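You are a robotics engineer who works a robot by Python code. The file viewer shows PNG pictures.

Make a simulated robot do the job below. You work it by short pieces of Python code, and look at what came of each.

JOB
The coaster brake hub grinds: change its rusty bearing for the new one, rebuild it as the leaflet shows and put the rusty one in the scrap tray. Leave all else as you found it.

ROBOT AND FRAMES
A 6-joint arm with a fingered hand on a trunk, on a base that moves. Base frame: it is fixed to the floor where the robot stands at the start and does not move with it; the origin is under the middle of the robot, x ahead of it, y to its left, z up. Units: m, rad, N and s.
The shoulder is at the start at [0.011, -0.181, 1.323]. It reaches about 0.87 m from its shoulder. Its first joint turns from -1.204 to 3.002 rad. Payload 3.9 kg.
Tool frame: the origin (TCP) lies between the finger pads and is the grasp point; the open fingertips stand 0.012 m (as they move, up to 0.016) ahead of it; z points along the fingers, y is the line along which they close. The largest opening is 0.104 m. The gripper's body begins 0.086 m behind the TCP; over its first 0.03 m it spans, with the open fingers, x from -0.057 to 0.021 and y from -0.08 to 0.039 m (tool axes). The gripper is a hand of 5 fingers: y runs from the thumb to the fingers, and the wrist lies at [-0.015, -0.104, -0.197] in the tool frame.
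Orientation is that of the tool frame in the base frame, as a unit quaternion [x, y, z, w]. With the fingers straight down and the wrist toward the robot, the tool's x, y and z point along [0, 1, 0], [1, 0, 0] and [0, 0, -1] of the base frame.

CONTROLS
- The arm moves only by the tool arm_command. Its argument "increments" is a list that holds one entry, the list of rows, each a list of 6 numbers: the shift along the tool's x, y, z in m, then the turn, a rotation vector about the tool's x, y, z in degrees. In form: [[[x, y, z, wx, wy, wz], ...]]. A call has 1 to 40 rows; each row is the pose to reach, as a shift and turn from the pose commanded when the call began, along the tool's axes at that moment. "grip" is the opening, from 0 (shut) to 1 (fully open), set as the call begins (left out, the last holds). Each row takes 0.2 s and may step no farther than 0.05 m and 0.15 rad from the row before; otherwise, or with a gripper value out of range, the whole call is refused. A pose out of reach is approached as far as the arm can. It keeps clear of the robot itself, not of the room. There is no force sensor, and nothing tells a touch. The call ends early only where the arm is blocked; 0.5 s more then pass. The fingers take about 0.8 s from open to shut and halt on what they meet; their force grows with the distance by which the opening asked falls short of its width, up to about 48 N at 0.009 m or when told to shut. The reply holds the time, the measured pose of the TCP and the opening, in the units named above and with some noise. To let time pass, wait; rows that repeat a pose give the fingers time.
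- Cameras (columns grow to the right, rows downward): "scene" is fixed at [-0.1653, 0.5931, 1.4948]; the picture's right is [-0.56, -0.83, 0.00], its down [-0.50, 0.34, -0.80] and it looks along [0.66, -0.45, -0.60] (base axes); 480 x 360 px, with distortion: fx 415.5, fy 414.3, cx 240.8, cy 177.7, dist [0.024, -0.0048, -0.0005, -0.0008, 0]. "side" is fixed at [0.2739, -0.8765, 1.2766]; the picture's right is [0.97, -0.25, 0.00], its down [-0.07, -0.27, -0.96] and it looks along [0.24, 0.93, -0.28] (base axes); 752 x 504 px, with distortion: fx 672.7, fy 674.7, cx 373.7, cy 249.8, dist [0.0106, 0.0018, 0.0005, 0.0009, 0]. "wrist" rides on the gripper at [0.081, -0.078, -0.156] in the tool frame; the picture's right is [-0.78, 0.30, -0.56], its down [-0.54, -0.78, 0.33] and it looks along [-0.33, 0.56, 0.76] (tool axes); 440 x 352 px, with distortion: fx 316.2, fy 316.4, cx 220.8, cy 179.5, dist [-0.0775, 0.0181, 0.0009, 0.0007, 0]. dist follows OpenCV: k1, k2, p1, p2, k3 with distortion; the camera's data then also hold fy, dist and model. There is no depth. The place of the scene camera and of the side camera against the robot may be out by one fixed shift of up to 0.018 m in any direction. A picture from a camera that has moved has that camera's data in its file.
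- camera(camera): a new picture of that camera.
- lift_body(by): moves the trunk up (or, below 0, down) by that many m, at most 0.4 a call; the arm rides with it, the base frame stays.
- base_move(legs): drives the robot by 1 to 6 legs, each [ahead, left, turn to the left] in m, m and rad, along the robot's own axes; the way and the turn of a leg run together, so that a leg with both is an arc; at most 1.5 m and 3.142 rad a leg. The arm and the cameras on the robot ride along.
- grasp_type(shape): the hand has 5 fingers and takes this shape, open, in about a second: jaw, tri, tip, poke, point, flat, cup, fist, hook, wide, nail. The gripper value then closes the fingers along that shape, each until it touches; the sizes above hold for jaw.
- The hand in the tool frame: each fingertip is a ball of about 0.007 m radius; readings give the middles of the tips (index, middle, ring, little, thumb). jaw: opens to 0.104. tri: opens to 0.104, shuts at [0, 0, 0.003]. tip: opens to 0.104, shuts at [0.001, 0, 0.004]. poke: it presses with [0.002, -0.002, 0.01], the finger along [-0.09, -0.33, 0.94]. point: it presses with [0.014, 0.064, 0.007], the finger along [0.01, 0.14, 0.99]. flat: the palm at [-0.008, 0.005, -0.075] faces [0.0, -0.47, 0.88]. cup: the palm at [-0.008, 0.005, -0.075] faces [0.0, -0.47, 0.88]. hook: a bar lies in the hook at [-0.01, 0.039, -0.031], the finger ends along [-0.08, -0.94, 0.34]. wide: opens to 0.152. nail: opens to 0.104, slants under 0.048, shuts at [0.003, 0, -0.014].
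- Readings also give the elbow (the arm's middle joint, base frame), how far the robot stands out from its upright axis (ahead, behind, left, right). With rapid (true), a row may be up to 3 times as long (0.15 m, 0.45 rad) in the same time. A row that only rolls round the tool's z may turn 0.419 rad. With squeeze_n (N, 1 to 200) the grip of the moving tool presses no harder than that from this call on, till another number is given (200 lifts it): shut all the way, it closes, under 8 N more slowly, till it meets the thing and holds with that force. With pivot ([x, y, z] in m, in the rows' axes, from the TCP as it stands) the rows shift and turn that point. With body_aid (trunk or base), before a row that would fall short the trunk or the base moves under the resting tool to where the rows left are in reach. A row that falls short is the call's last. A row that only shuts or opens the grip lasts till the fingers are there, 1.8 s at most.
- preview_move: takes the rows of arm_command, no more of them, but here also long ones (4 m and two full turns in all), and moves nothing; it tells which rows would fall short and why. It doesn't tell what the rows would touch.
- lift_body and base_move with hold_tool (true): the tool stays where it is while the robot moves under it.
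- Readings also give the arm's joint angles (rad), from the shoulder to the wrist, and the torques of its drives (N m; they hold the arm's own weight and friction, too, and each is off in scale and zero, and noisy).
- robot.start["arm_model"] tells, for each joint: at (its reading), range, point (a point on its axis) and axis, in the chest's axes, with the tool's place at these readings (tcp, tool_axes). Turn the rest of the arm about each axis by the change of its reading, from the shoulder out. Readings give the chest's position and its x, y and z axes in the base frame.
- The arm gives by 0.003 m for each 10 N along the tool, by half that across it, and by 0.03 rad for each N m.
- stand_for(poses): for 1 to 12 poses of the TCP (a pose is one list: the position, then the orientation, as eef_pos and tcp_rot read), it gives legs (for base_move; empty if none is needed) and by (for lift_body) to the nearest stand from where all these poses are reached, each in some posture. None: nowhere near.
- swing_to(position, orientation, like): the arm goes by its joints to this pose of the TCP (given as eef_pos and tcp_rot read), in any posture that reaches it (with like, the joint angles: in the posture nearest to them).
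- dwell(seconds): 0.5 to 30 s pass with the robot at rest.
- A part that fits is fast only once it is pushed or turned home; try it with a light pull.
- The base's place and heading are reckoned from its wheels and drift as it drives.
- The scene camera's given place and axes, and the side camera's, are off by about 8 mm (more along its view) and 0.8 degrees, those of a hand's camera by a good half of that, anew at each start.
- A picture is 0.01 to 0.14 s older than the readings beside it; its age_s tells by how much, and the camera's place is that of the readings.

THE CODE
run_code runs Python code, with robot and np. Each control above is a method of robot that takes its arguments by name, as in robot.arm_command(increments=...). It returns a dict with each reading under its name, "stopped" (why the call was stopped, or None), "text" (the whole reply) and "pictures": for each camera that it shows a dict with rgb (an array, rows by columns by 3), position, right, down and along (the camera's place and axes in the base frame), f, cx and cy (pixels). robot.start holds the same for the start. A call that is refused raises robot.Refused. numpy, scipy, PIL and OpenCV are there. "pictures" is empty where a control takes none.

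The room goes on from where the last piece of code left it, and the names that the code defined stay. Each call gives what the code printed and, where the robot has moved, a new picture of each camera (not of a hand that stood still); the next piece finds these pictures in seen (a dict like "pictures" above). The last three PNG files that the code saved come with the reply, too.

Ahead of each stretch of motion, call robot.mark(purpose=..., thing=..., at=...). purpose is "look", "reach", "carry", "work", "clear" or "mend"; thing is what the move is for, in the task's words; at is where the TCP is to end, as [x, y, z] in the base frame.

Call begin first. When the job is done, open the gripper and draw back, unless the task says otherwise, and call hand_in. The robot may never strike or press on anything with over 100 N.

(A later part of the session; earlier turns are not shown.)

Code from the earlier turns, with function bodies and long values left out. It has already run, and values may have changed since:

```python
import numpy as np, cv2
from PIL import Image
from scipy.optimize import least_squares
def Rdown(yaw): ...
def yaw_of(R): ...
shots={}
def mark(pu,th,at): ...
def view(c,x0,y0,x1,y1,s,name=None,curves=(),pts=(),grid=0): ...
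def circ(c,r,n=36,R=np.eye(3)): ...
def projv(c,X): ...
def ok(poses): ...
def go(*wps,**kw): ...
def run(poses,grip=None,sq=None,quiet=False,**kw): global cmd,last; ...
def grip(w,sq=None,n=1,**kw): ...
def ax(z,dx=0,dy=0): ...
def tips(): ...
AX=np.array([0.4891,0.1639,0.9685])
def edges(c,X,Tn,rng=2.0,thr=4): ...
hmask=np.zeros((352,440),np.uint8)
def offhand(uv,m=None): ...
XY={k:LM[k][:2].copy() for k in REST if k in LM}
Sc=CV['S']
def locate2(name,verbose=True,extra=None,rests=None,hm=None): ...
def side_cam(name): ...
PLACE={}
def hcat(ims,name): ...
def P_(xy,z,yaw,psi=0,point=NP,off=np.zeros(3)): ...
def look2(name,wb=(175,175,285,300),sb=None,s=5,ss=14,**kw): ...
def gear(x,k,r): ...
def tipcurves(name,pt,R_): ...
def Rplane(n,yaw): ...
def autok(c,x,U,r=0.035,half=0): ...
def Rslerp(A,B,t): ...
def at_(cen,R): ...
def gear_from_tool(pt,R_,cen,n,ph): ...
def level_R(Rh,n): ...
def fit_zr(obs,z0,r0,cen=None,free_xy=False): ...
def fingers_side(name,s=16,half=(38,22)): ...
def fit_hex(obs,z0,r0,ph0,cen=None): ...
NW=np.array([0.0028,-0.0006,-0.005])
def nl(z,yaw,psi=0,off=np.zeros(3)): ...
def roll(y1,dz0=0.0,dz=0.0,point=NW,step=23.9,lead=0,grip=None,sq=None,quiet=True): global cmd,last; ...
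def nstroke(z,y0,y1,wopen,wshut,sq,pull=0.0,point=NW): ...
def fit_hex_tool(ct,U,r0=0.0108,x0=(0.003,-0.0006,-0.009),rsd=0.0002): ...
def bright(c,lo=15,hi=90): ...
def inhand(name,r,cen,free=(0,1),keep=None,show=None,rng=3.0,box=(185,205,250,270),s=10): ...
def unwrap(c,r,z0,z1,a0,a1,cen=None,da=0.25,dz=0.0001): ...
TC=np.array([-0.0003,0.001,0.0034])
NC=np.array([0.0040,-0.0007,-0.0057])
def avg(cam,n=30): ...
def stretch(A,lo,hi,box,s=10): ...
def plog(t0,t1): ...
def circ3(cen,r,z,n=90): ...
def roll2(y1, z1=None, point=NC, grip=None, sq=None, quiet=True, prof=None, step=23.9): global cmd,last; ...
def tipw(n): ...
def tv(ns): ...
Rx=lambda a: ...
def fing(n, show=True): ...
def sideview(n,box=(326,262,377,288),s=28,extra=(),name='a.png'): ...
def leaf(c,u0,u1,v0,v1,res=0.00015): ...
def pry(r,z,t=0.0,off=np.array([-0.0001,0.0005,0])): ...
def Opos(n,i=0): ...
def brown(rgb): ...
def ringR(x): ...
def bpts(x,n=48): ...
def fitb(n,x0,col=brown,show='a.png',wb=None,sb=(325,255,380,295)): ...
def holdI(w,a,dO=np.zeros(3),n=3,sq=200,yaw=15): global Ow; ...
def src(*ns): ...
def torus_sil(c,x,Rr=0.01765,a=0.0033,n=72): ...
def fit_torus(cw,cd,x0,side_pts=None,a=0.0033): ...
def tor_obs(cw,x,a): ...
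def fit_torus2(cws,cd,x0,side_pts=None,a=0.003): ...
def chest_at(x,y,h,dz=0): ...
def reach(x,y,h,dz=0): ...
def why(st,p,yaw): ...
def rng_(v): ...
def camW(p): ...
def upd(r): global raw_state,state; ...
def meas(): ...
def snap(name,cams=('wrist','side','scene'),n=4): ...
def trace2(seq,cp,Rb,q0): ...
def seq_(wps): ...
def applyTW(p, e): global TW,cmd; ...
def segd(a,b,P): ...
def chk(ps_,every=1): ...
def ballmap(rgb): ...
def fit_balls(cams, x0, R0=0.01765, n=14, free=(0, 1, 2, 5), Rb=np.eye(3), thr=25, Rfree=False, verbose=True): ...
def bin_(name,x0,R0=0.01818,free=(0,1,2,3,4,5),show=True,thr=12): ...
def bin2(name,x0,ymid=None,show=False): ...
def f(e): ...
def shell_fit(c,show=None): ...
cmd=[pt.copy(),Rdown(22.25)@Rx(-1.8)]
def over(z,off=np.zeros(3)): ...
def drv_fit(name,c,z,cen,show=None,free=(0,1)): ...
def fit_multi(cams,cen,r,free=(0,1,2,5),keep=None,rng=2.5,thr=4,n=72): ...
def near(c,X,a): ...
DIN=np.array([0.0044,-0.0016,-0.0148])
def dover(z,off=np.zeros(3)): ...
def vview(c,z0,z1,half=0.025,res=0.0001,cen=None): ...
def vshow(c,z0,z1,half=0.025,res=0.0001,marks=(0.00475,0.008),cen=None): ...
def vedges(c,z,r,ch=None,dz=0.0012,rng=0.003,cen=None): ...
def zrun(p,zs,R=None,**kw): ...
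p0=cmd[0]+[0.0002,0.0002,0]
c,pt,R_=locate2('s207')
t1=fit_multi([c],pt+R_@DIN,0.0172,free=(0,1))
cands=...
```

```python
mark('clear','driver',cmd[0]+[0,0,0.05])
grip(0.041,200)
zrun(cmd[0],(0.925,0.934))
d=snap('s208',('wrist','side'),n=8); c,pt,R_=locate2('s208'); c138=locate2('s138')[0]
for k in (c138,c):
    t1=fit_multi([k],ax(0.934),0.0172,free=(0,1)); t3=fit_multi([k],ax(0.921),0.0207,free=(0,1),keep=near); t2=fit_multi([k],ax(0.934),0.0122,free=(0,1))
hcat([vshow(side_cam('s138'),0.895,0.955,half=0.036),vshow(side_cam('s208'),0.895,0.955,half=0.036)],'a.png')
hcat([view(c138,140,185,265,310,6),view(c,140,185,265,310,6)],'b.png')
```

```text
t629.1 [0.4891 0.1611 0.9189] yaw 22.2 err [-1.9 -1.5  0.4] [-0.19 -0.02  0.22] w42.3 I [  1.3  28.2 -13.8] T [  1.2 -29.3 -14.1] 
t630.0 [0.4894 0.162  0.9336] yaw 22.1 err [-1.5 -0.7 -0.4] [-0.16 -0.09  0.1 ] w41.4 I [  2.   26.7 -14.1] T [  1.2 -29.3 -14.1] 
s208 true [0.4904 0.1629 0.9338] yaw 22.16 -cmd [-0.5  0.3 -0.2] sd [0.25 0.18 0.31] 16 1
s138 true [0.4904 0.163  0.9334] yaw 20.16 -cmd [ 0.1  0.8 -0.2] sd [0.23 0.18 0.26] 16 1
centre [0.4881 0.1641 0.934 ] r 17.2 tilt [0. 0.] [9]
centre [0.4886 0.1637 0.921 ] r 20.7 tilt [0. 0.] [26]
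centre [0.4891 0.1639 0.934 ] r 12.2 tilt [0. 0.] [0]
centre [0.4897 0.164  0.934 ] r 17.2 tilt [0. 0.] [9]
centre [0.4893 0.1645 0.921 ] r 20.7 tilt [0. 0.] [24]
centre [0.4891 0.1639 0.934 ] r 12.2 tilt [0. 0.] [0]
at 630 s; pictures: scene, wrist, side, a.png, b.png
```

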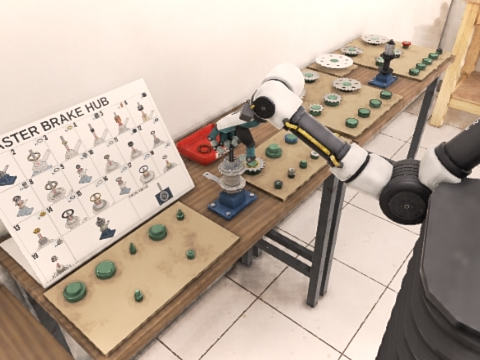

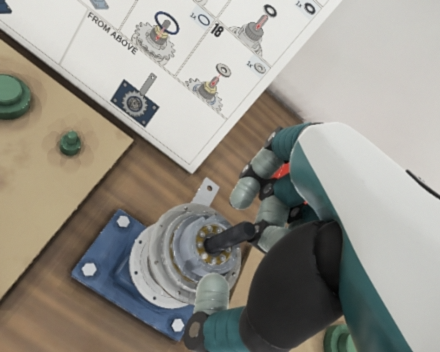

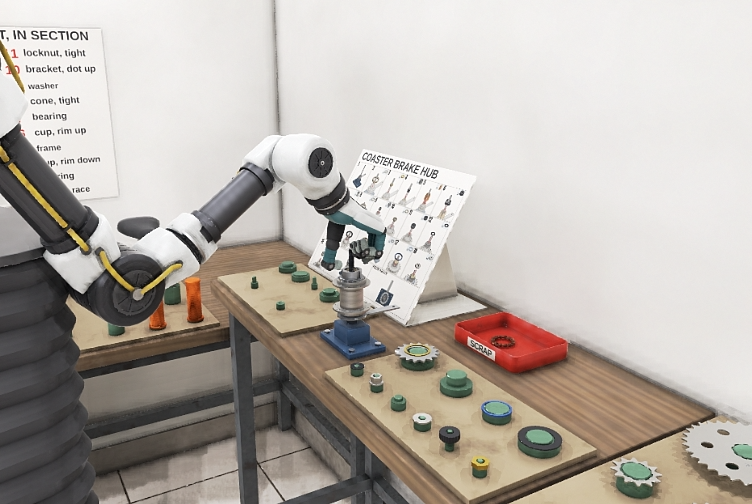

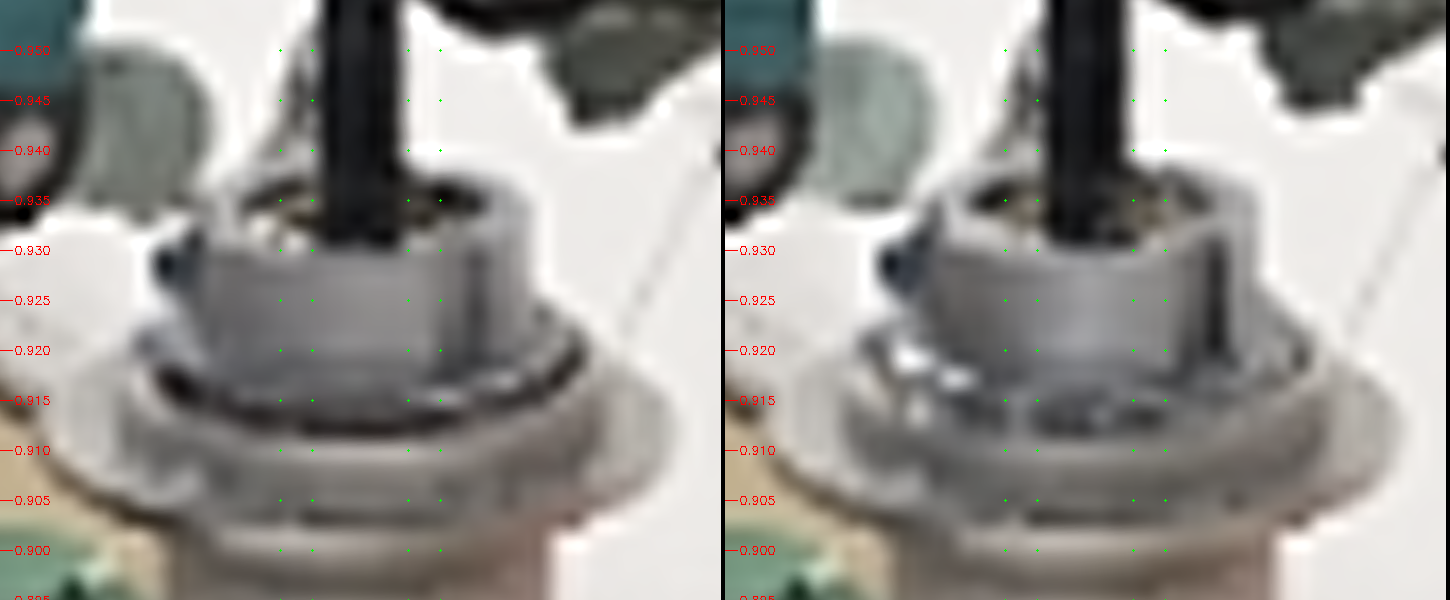

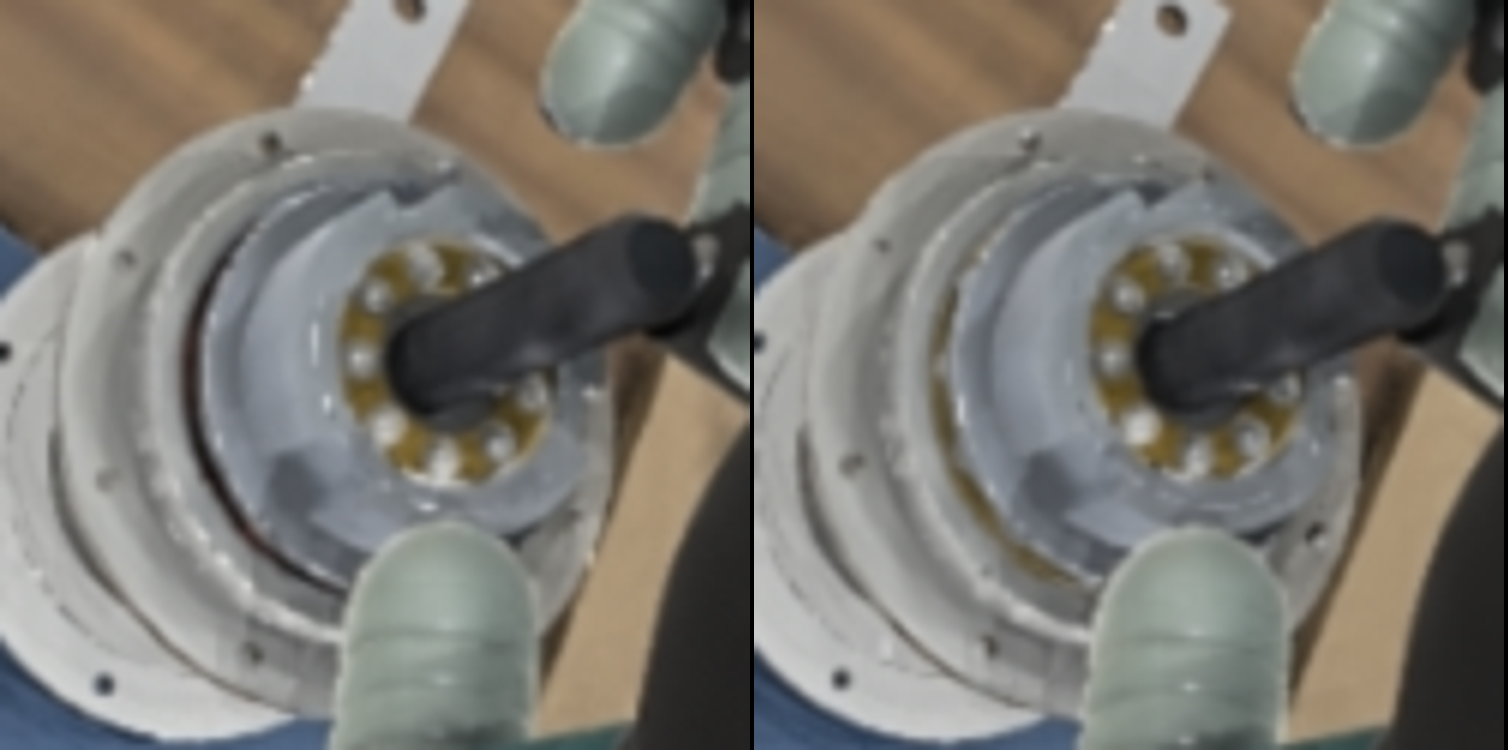

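```python
plog(455,491)
print(NC,NW,TC)
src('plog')
best=[(k,v['cmd'][0].round(3),round(yaw_of(v['cmd'][1]))) for k,v in shots.items() if 'wrist' in v and v['cmd'][0][2]>0.98 and v['cmd'][0][1]>0.15]; print(best)
```

```text
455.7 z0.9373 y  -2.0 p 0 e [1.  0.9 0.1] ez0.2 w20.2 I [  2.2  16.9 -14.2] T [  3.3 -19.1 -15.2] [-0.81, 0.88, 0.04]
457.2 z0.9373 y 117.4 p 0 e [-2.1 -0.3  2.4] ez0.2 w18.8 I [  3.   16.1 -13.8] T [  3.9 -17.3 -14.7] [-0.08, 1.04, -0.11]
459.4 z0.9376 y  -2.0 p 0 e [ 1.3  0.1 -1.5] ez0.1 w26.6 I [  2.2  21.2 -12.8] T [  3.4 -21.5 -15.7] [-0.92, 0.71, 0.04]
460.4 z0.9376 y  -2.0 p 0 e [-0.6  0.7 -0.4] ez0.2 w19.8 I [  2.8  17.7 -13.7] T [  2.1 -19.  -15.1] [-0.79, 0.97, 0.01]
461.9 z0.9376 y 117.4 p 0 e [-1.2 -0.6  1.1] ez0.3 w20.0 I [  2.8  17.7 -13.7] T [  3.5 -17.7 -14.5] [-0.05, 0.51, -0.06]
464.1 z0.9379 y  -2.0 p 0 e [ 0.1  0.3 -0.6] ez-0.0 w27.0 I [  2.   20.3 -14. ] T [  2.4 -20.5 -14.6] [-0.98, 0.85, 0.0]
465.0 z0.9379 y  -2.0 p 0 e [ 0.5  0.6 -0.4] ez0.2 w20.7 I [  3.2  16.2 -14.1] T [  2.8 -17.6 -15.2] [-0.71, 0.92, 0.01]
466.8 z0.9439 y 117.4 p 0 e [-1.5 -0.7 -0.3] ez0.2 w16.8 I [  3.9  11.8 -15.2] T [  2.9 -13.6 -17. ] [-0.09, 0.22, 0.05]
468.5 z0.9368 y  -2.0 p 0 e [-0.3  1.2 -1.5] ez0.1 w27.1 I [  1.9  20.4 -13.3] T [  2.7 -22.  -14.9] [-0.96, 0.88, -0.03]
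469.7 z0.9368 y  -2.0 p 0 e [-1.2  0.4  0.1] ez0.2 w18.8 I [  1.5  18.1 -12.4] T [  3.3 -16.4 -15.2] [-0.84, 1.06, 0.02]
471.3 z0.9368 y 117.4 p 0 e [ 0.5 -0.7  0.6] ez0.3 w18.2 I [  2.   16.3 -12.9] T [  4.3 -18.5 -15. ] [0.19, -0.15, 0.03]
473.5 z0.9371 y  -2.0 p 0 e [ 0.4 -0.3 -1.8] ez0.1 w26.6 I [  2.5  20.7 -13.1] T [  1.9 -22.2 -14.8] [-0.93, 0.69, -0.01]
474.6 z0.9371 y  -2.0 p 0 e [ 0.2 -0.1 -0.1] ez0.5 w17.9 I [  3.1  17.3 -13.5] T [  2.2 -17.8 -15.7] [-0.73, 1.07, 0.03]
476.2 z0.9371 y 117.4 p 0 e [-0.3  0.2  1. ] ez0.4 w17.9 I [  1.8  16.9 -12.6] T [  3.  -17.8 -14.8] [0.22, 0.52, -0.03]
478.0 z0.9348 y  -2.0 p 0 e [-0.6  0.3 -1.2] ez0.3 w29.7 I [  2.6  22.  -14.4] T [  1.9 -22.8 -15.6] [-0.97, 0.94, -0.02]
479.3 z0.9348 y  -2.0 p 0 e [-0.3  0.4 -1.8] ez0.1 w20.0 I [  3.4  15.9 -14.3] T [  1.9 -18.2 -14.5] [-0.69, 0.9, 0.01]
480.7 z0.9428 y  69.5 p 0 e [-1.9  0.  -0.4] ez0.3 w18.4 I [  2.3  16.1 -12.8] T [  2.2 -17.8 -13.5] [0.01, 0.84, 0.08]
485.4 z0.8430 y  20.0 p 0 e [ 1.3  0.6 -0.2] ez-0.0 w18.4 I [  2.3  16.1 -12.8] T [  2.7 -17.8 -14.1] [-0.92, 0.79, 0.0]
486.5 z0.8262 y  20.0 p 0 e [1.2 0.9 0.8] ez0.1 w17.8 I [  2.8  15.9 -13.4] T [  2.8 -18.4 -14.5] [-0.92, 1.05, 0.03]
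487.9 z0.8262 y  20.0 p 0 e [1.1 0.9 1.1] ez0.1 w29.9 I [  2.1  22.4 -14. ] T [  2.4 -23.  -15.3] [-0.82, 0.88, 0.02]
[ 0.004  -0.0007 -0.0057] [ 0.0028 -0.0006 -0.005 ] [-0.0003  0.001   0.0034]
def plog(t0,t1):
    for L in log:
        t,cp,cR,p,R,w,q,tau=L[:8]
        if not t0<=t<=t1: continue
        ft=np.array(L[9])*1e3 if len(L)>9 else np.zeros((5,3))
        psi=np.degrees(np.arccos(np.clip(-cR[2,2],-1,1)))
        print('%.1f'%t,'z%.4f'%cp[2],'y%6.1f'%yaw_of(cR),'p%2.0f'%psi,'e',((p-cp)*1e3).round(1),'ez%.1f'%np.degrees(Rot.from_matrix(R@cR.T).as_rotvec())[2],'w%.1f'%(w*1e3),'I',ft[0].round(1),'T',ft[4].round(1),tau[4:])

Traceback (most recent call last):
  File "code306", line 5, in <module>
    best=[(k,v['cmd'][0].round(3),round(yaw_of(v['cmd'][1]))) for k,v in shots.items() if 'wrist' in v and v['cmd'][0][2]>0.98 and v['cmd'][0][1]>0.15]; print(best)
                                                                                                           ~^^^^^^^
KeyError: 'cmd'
at 630 s; pictures: none, as the robot has not moved
```

```python
ims=[]
for n_ in ('s203','s200','s194'):
    cc_=locate2(n_,verbose=False)[0]
    ims.append(leaf(cc_,-0.26,0.13,-0.13,0.17,res=0.00028))
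Image.fromarray(ims[0][:,600:]).save('a.png'); Image.fromarray(ims[2]).save('b.png')
```

```text
at 630 s; pictures: a.png, b.png
```

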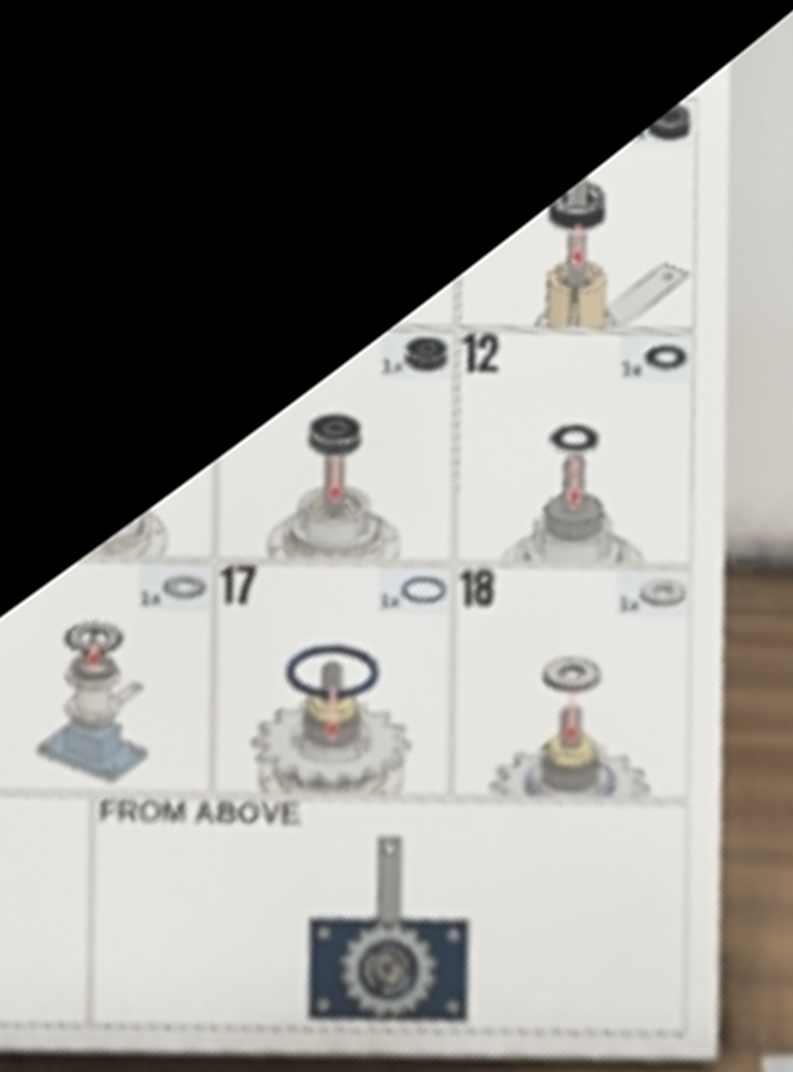

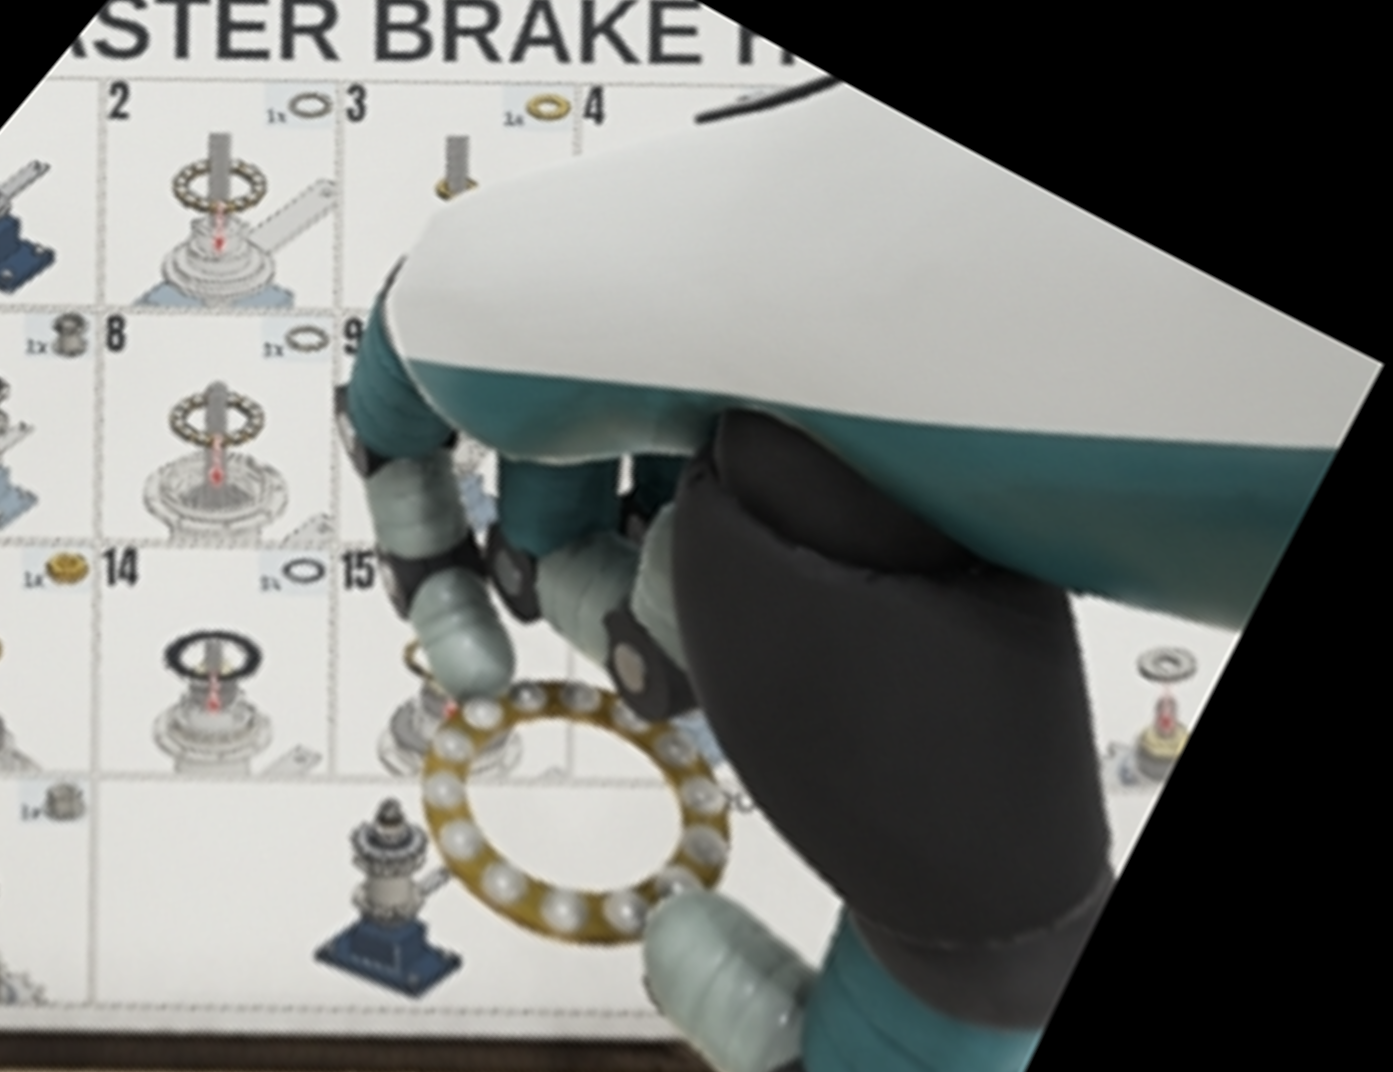

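```python
pC=PLACE['cone']['true'].copy(); offR=np.array([0.002,0.001,0.0])
mark('reach','cone',pC)
p0=cmd[0].copy()
def from_hub(p,R,w,zc=0.972,hover=0.016,first=None):
    p0=cmd[0].copy(); v=p[:2]-p0[:2]; L=np.linalg.norm(v); v/=L
    return go((np.r_[p0[:2],zc-0.008],cmd[1],0.02),(np.r_[p0[:2]+v*0.02,zc],cmd[1],0.025),(np.r_[p0[:2]+v*0.075,zc-0.005],Rslerp(cmd[1],R,0.4),0.04),(np.r_[p[:2]-v*0.012,p[2]+hover+0.025],R,0.047),(p+[0,0,hover],R,0.016),grip=w,sq=200)
from_hub(pC-offR,Rdown(20),0.030,hover=0.014)
c,pt,R_=look2('s209',wb=(175,195,265,295),s=8,ss=16); tips()
t1=fit_multi([c],np.r_[XY['r5'],0.8365],0.0124,free=(0,1),keep=lambda c,X,a:np.ones(len(X))); print('in tool',(R_.T@(t1[0]-pt)*1e3).round(1))
```

```text
t633.3 [ 0.5303 -0.1977  0.8406] yaw 20.0 err [-0.1 -2.6  0.1] [ 0.23 -0.08  0.  ] w30.3 I [  2.3  22.2 -13.7] T [  1.5 -21.6 -15.2] 
s209 true [ 0.5321 -0.1957  0.8409] yaw 20.33 -cmd [ 1.7 -0.6  0.4] sd [0.28 0.18 0.43] 0 2
tips [[2.3, 22.2, -13.7], [-8.4, -4.0, -47.1], [1.5, -21.6, -15.2]] tau [8.1, 11.93, -0.12, 3.26, -0.91, 0.93, 0.04]
centre [ 0.5291 -0.1916  0.8365] r 12.4 tilt [0. 0.] [14]
in tool [ 4.8 -1.4  4.4]
at 633 s; pictures: scene, wrist, side, s209.png
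```

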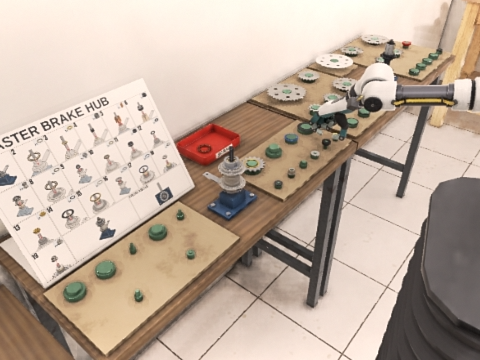

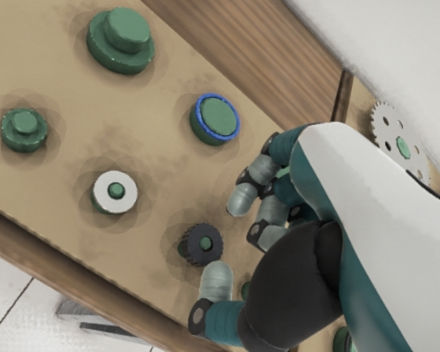

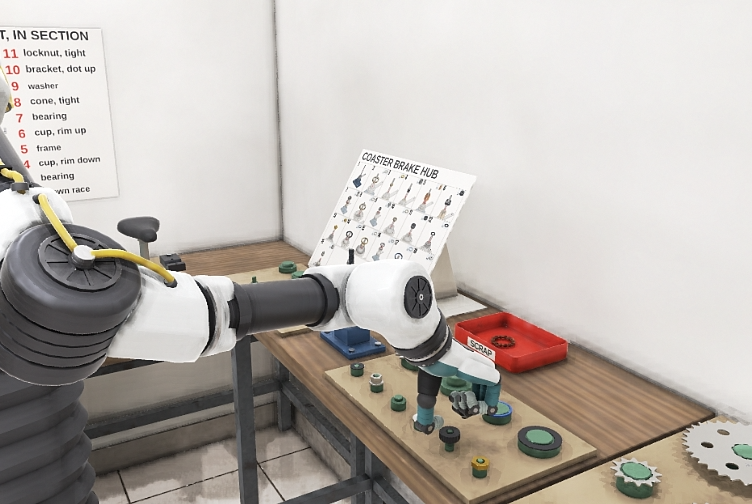

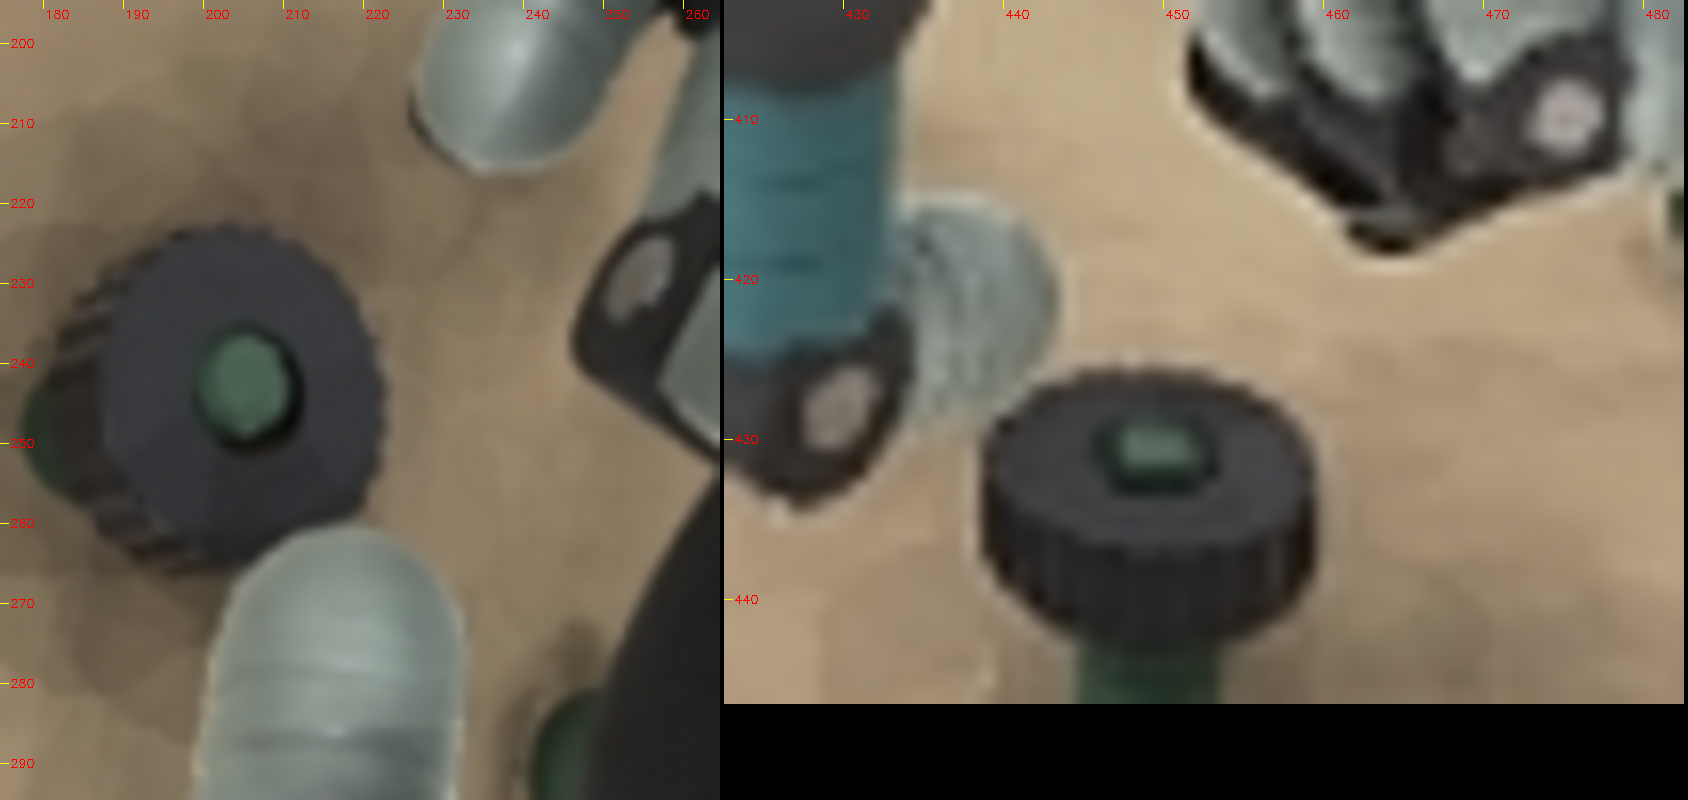

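```python
hm0=hmask
def fit_multi(cams,cen,r,free=(0,1,2,5),keep=None,rng=2.5,thr=4,n=72,hand=True,quiet=False):
    x=np.zeros(6); a=np.linspace(0,2*np.pi,n,endpoint=False); fr=list(free); cen=np.array(cen,float)
    def mk(x):
        M=ringR(x); return cen+x[:3]+(r+x[5])*np.c_[np.cos(a),np.sin(a),0*a]@M.T,np.c_[-np.sin(a),np.cos(a),0*a]@M.T
    for it in range(4):
        X,Tn=mk(x); ob=[]
        for c in cams:
            u,nr,w=edges(c,X,Tn,rng if it<2 else 1.2,thr)
            if hand and c['rgb'].shape[1]==440: w=w*offhand(projv(c,X))
            if keep is not None: w=w*keep(c,X,np.degrees(a))
            ob.append((u,nr,w))
        def f(y):
            z=x.copy(); z[fr]=y; X=mk(z)[0]
            return np.concatenate([((projv(c,X)-u)*nr).sum(1)*w/0.3 for c,(u,nr,w) in zip(cams,ob)]+[z/[0.005,0.005,0.005,0.2,0.2,0.002]])
        s=least_squares(f,x[fr],loss='cauchy',x_scale=np.array([1e-3]*3+[.02,.02,1e-3])[fr]); x[fr]=s.x
    if not quiet: print('centre',(cen+x[:3]).round(4),'r %.1f'%((r+x[5])*1e3),'tilt',np.degrees(x[3:5]).round(1),[round(o[2].sum()) for o in ob])
    return cen+x[:3],r+x[5],mk(x)[0]
cd=side_cam('s209')
t1=fit_multi([c,cd],np.r_[XY['r5'],0.8360],0.0124,hand=False); t2=fit_multi([c,cd],np.r_[XY['r5'],0.8360],0.0048,hand=False)
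print('in tool',(R_.T@(t1[0]-pt)*1e3).round(1))
cu=[(t1[2],(255,0,0)),(t2[2],(0,255,255))]
hcat([view(c,175,210,235,275,11,curves=cu),view(cd,433,418,465,450,20,curves=cu)],'a.png')
```

```text
centre [ 0.5295 -0.1922  0.8345] r 12.9 tilt [0. 0.] [45, 71]
centre [ 0.5302 -0.1919  0.8352] r 3.4 tilt [0. 0.] [66, 71]
in tool [ 4.2 -1.3  6.4]
at 633 s; pictures: a.png
```

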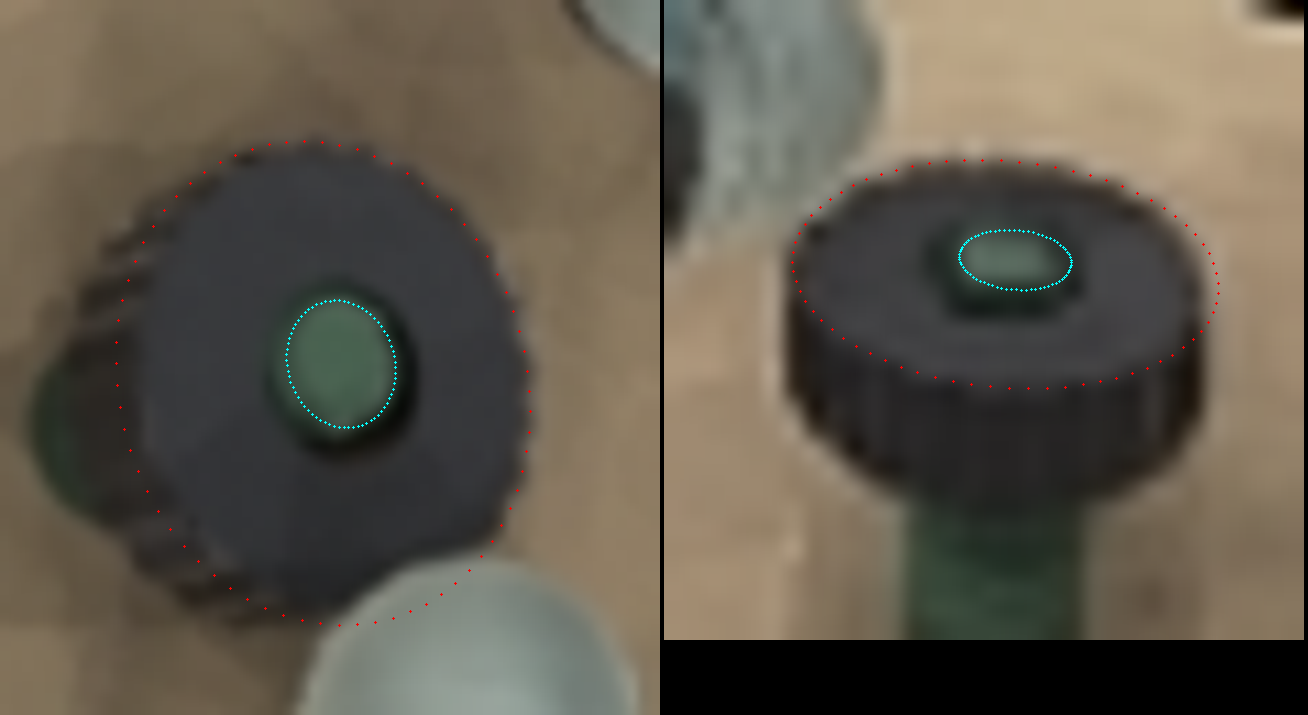

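```python
p0=cmd[0]+cmd[1]@np.array([0.0002,-0.0004,0]); z0=cmd[0][2]
zrun(p0,(z0-0.007,z0-0.0135,z0-0.0175))
grip(0.012,14)
mark('carry','cone',ax(0.937))
z0=cmd[0][2]; zrun(cmd[0],(z0+0.004,z0+0.011,z0+0.021))
d=snap('s210',('wrist','side'),n=5); c,pt,R_=locate2('s210'); cd=side_cam('s210')
g=pt+R_@np.array([0.0038,-0.001,-0.0112])
t1=fit_multi([c],g,0.0124,free=(0,1),hand=False); t2=fit_multi([c],g,0.0049,free=(0,1),hand=False)
print('in tool',(R_.T@(t1[0]-pt)*1e3).round(1),(R_.T@(t2[0]-pt)*1e3).round(1))
cu=[(t1[2],(255,0,0)),(t2[2],(0,255,255))]; u=projv(cd,g).round().astype(int)
hcat([view(bright(c,5,140),185,200,255,275,10,curves=cu),view(cd,u[0]-20,u[1]-14,u[0]+20,u[1]+26,18,curves=cu)],'a.png')
```

```text
t634.4 [ 0.5296 -0.1981  0.824 ] yaw 19.9 err [-0.4 -3.   0.9] [ 0.16 -0.06 -0.09] w30.3 I [  2.3  22.2 -13.7] T [  1.5 -21.6 -15.2] 
t635.6 [ 0.5296 -0.1968  0.8239] yaw 20.0 err [-0.3 -1.8  0.8] [ 0.15 -0.05  0.02] w19.9 I [  3.   16.6 -14.4] T [  2.7 -17.9 -14.9] 
t637.3 [ 0.5298 -0.1977  0.8452] yaw 20.0 err [-0.1 -2.6  1.1] [ 0.21 -0.09  0.01] w17.3 I [  1.6  16.  -12.9] T [  2.  -18.2 -13.6] 
s210 true [ 0.5317 -0.1975  0.848 ] yaw 21.00 -cmd [ 1.8 -2.4  4. ] sd [0.34 0.31 0.58] 0 2
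centre [ 0.5279 -0.1939  0.8593] r 12.4 tilt [0. 0.] [40]
centre [ 0.5278 -0.194   0.8593] r 4.9 tilt [0. 0.] [56]
in tool [  4.8  -2.3 -11.2] [  4.6  -2.4 -11.2]
at 637 s; pictures: scene, wrist, side, a.png
```

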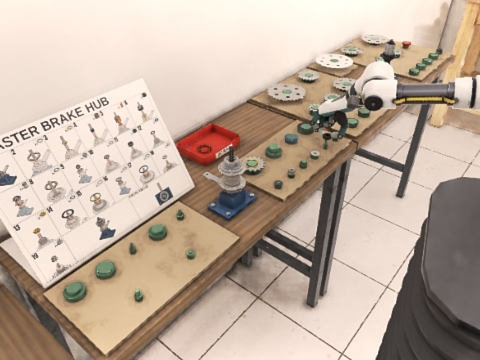

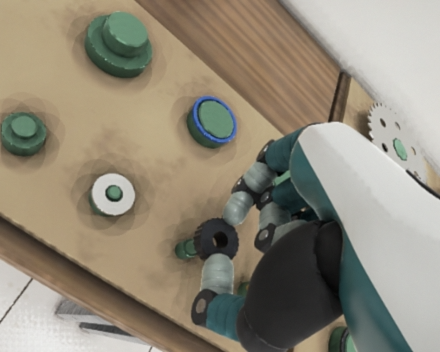

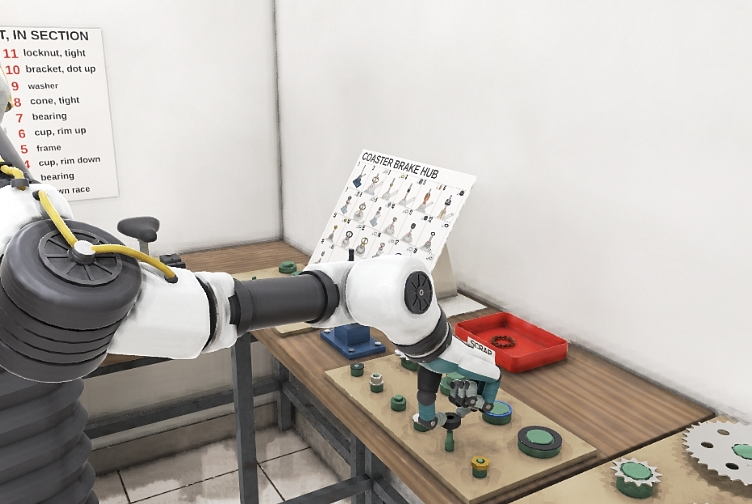

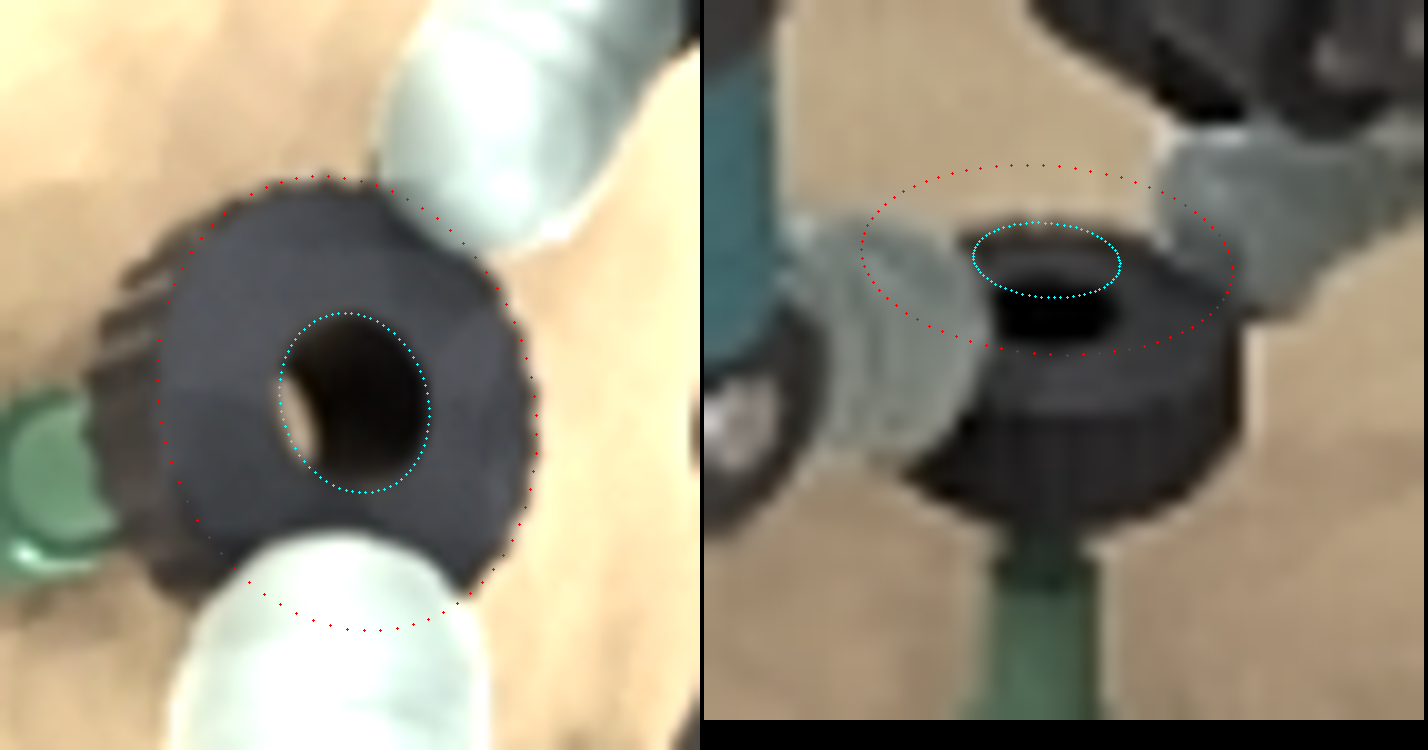

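```python
CIN=np.array([0.0037,-0.0012,-0.0095]); Rc_h=Rdown(20)
def tohub(pin,R,z,off=np.array([-0.0003,-0.0002,0]),zc=None,**kw):
    pe=np.r_[(ax(0)-R@pin)[:2],z]-off; p0=cmd[0].copy(); v=p0[:2]-pe[:2]; L=np.linalg.norm(v); v/=L; zc=zc or z+0.004
    return go((p0+np.r_[-v*0.008,0.022],cmd[1],0.022),(np.r_[pe[:2]+v*0.07,zc],Rslerp(cmd[1],R,0.8),0.04),(np.r_[pe[:2]+v*0.012,zc],R,0.03),(pe,R,0.012),**kw)
tohub(CIN,Rc_h,0.980)
d=snap('s211',n=10); c,pt,R_=locate2('s211'); cd=side_cam('s211'); sc=dict(Sc); sc['rgb']=d['scene']['rgb']
g=pt+R_@CIN
t1=fit_multi([c],g,0.0124,free=(0,1),hand=False); t2=fit_multi([c],g,0.0049,free=(0,1),hand=False)
print('in tool',(R_.T@(t1[0]-pt)*1e3).round(1),(R_.T@(t2[0]-pt)*1e3).round(1),'-ax',((t2[0]-ax(0))[:2]*1e3).round(1))
cu=[(t1[2],(255,0,0)),(t2[2],(0,255,255)),(circ(ax(0.9695),0.00475,24),(255,255,0))]
hcat([view(bright(c,5,140),175,205,245,275,8,curves=cu),vshow(cd,0.95,1.005,half=0.022,marks=(0.00475,0.0124)),vshow(sc,0.95,1.005,half=0.022,marks=(0.00475,0.0124))],'a.png')
```

```text
t641.1 [0.4892 0.1595 0.9798] yaw 19.9 err [-2.6 -1.6 -0.2] [ 0.06 -0.06 -0.11] w17.6 I [  3.3  16.1 -13.3] T [  2.  -18.2 -13.6] 
s211 true [0.4914 0.1607 0.9792] yaw 19.96 -cmd [-0.4 -0.3 -0.8] sd [0.26 0.22 0.24] 19 1
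centre [0.4885 0.1641 0.9887] r 12.4 tilt [0. 0.] [48]
centre [0.4885 0.164  0.9887] r 4.9 tilt [0. 0.] [45]
in tool [ 4.2 -1.6 -9.5] [ 4.1 -1.6 -9.5] -ax [-0.6  0.1]
at 641 s; pictures: scene, wrist, side, a.png
```

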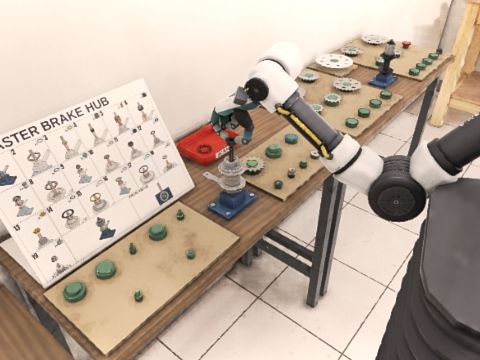

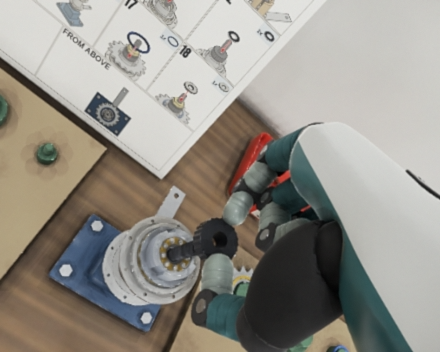

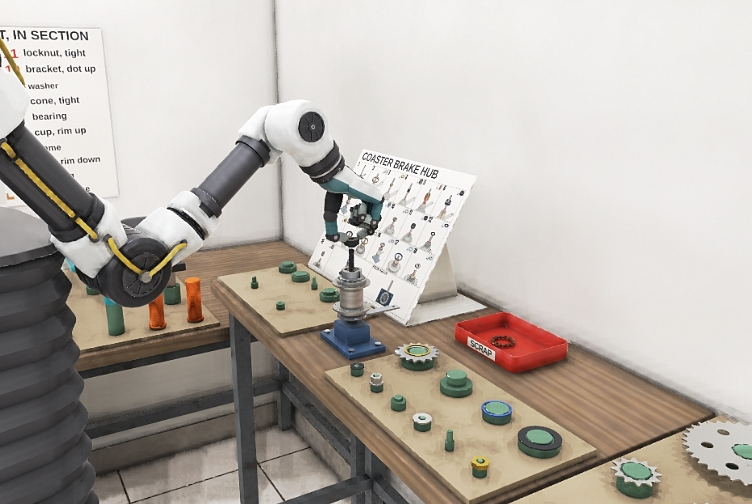

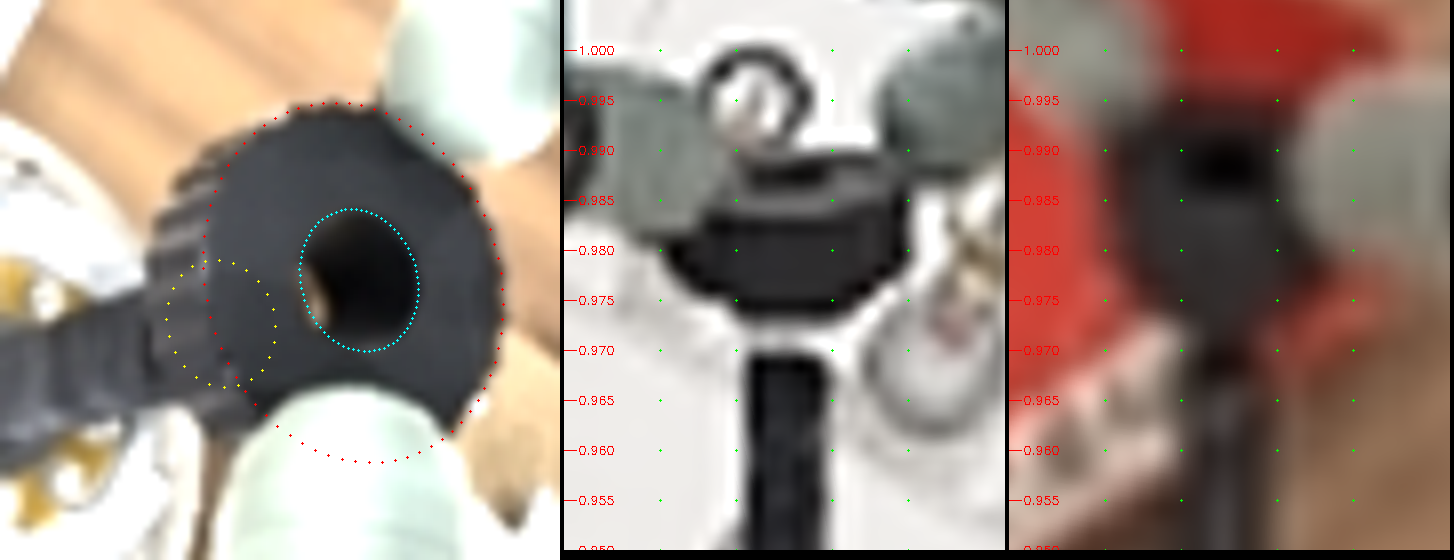

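```python
p0=cmd[0]+[-0.0001,0.0002,0]
zrun(p0,(0.977,0.975,0.973,0.971,0.969)); tips()
d=snap('s212',('wrist','side'),n=4); c,pt,R_=locate2('s212'); cd=side_cam('s212')
g=pt+R_@np.array([0.0035,-0.001,-0.0083])
t1=fit_multi([c],g,0.0124,free=(0,1),hand=False); print('in tool',(R_.T@(t1[0]-pt)*1e3).round(1),'-ax',((t1[0]-ax(0))[:2]*1e3).round(1))
hcat([view(bright(c,5,140),175,205,245,275,8),vshow(cd,0.94,0.995,half=0.022,marks=(0.00475,0.0124))],'a.png')
```

```text
t642.6 [0.4908 0.1597 0.969 ] yaw 20.0 err [-0.9 -1.5 -0. ] [ 0.07 -0.08 -0.03] w17.4 I [  3.3  16.1 -13.3] T [  2.6 -18.8 -15.5] 
tips [[3.3, 16.1, -13.3], [-8.7, -2.5, -58.1], [2.6, -18.8, -15.5]] tau [18.12, -1.13, -0.11, 5.4, -0.65, 1.22, 0.06]
s212 true [0.4911 0.1611 0.9684] yaw 19.97 -cmd [-0.6 -0.1 -0.6] sd [0.27 0.22 0.29] 17 1
centre [0.489  0.1646 0.9767] r 12.4 tilt [0. 0.] [43]
in tool [ 4.  -0.8 -8.3] -ax [-0.1  0.7]
at 643 s; pictures: scene, wrist, side, a.png
```

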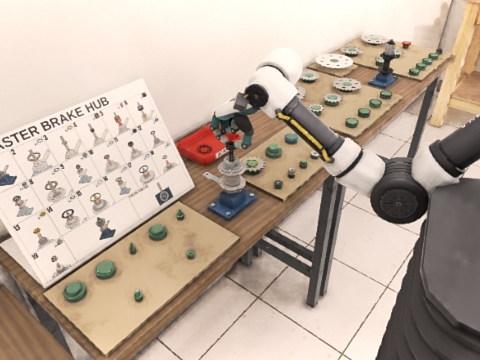

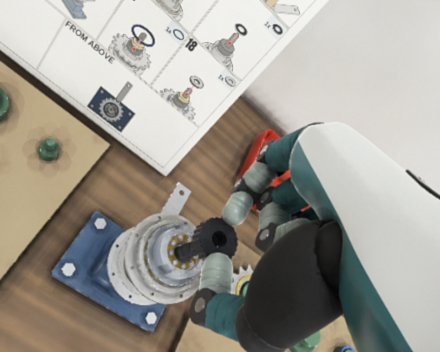

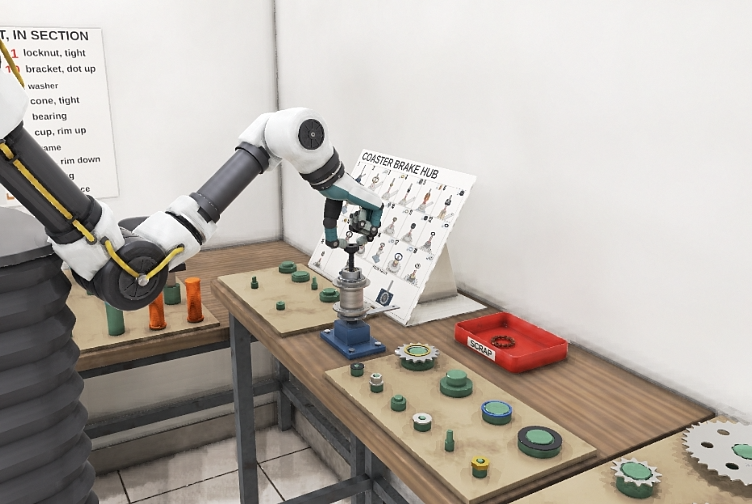

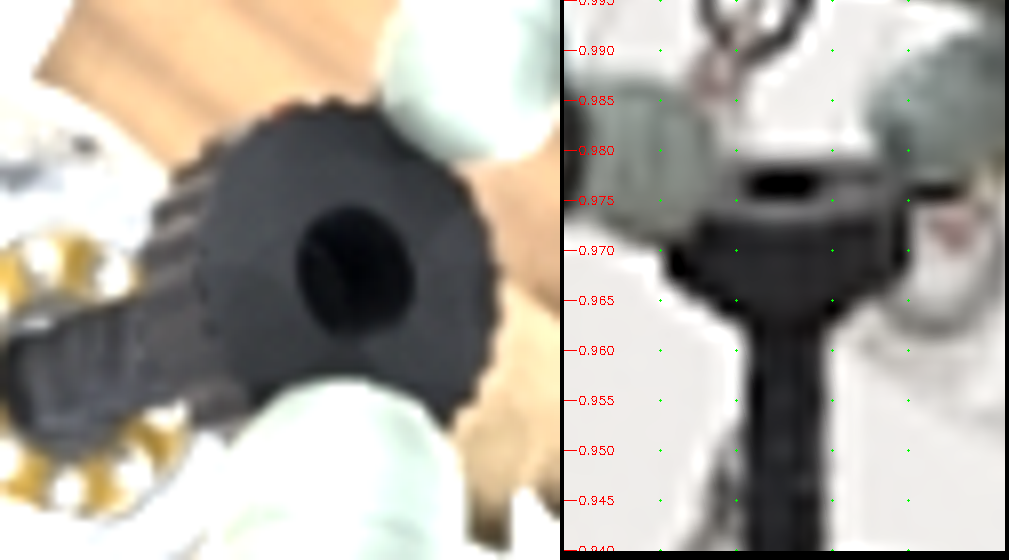

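```python
p0=cmd[0]+[0.0002,-0.0002,0]
zrun(p0,(0.963,0.956,0.949,0.944,0.9415,0.9398)); tips()
d=snap('s213',('wrist','side'),n=6); c,pt,R_=locate2('s213'); cd=side_cam('s213')
g=pt+R_@np.array([0.0035,-0.001,-0.0083])
t1=fit_multi([c],g,0.0124,free=(0,1),hand=False); print('in tool',(R_.T@(t1[0]-pt)*1e3).round(1),'-ax',((t1[0]-ax(0))[:2]*1e3).round(1))
hcat([view(bright(c,5,140),175,205,245,275,8),vshow(cd,0.915,0.97,half=0.022,marks=(0.00475,0.0124))],'a.png')
for z in (0.9429,0.9385):
    print(z,ok([P_(AX,z,y,0,NC) for y in list(np.arange(20,124,4.))]),ok([P_(AX,z,y,0,NC) for y in list(np.arange(20,-13,-2.))]))
```

```text
t643.9 [0.4909 0.1593 0.9404] yaw 20.1 err [-1.  -1.7  0.6] [ 0.11 -0.11  0.08] w17.3 I [  3.3  16.1 -13.3] T [  2.3 -18.  -13.7] 
tips [[3.3, 16.1, -13.3], [-8.7, -2.5, -58.1], [2.3, -18.0, -13.7]] tau [17.73, -0.41, -0.05, 5.34, -0.68, 1.43, 0.09]
s213 true [0.4912 0.1606 0.9405] yaw 19.99 -cmd [-0.7 -0.4  0.7] sd [0.22 0.22 0.27] 15 1
centre [0.4887 0.1641 0.9488] r 12.4 tilt [0. 0.] [38]
in tool [ 4.2 -1.2 -8.3] -ax [-0.4  0.2]
0.9429 True True
0.9385 True True
at 644 s; pictures: scene, wrist, side, a.png
```

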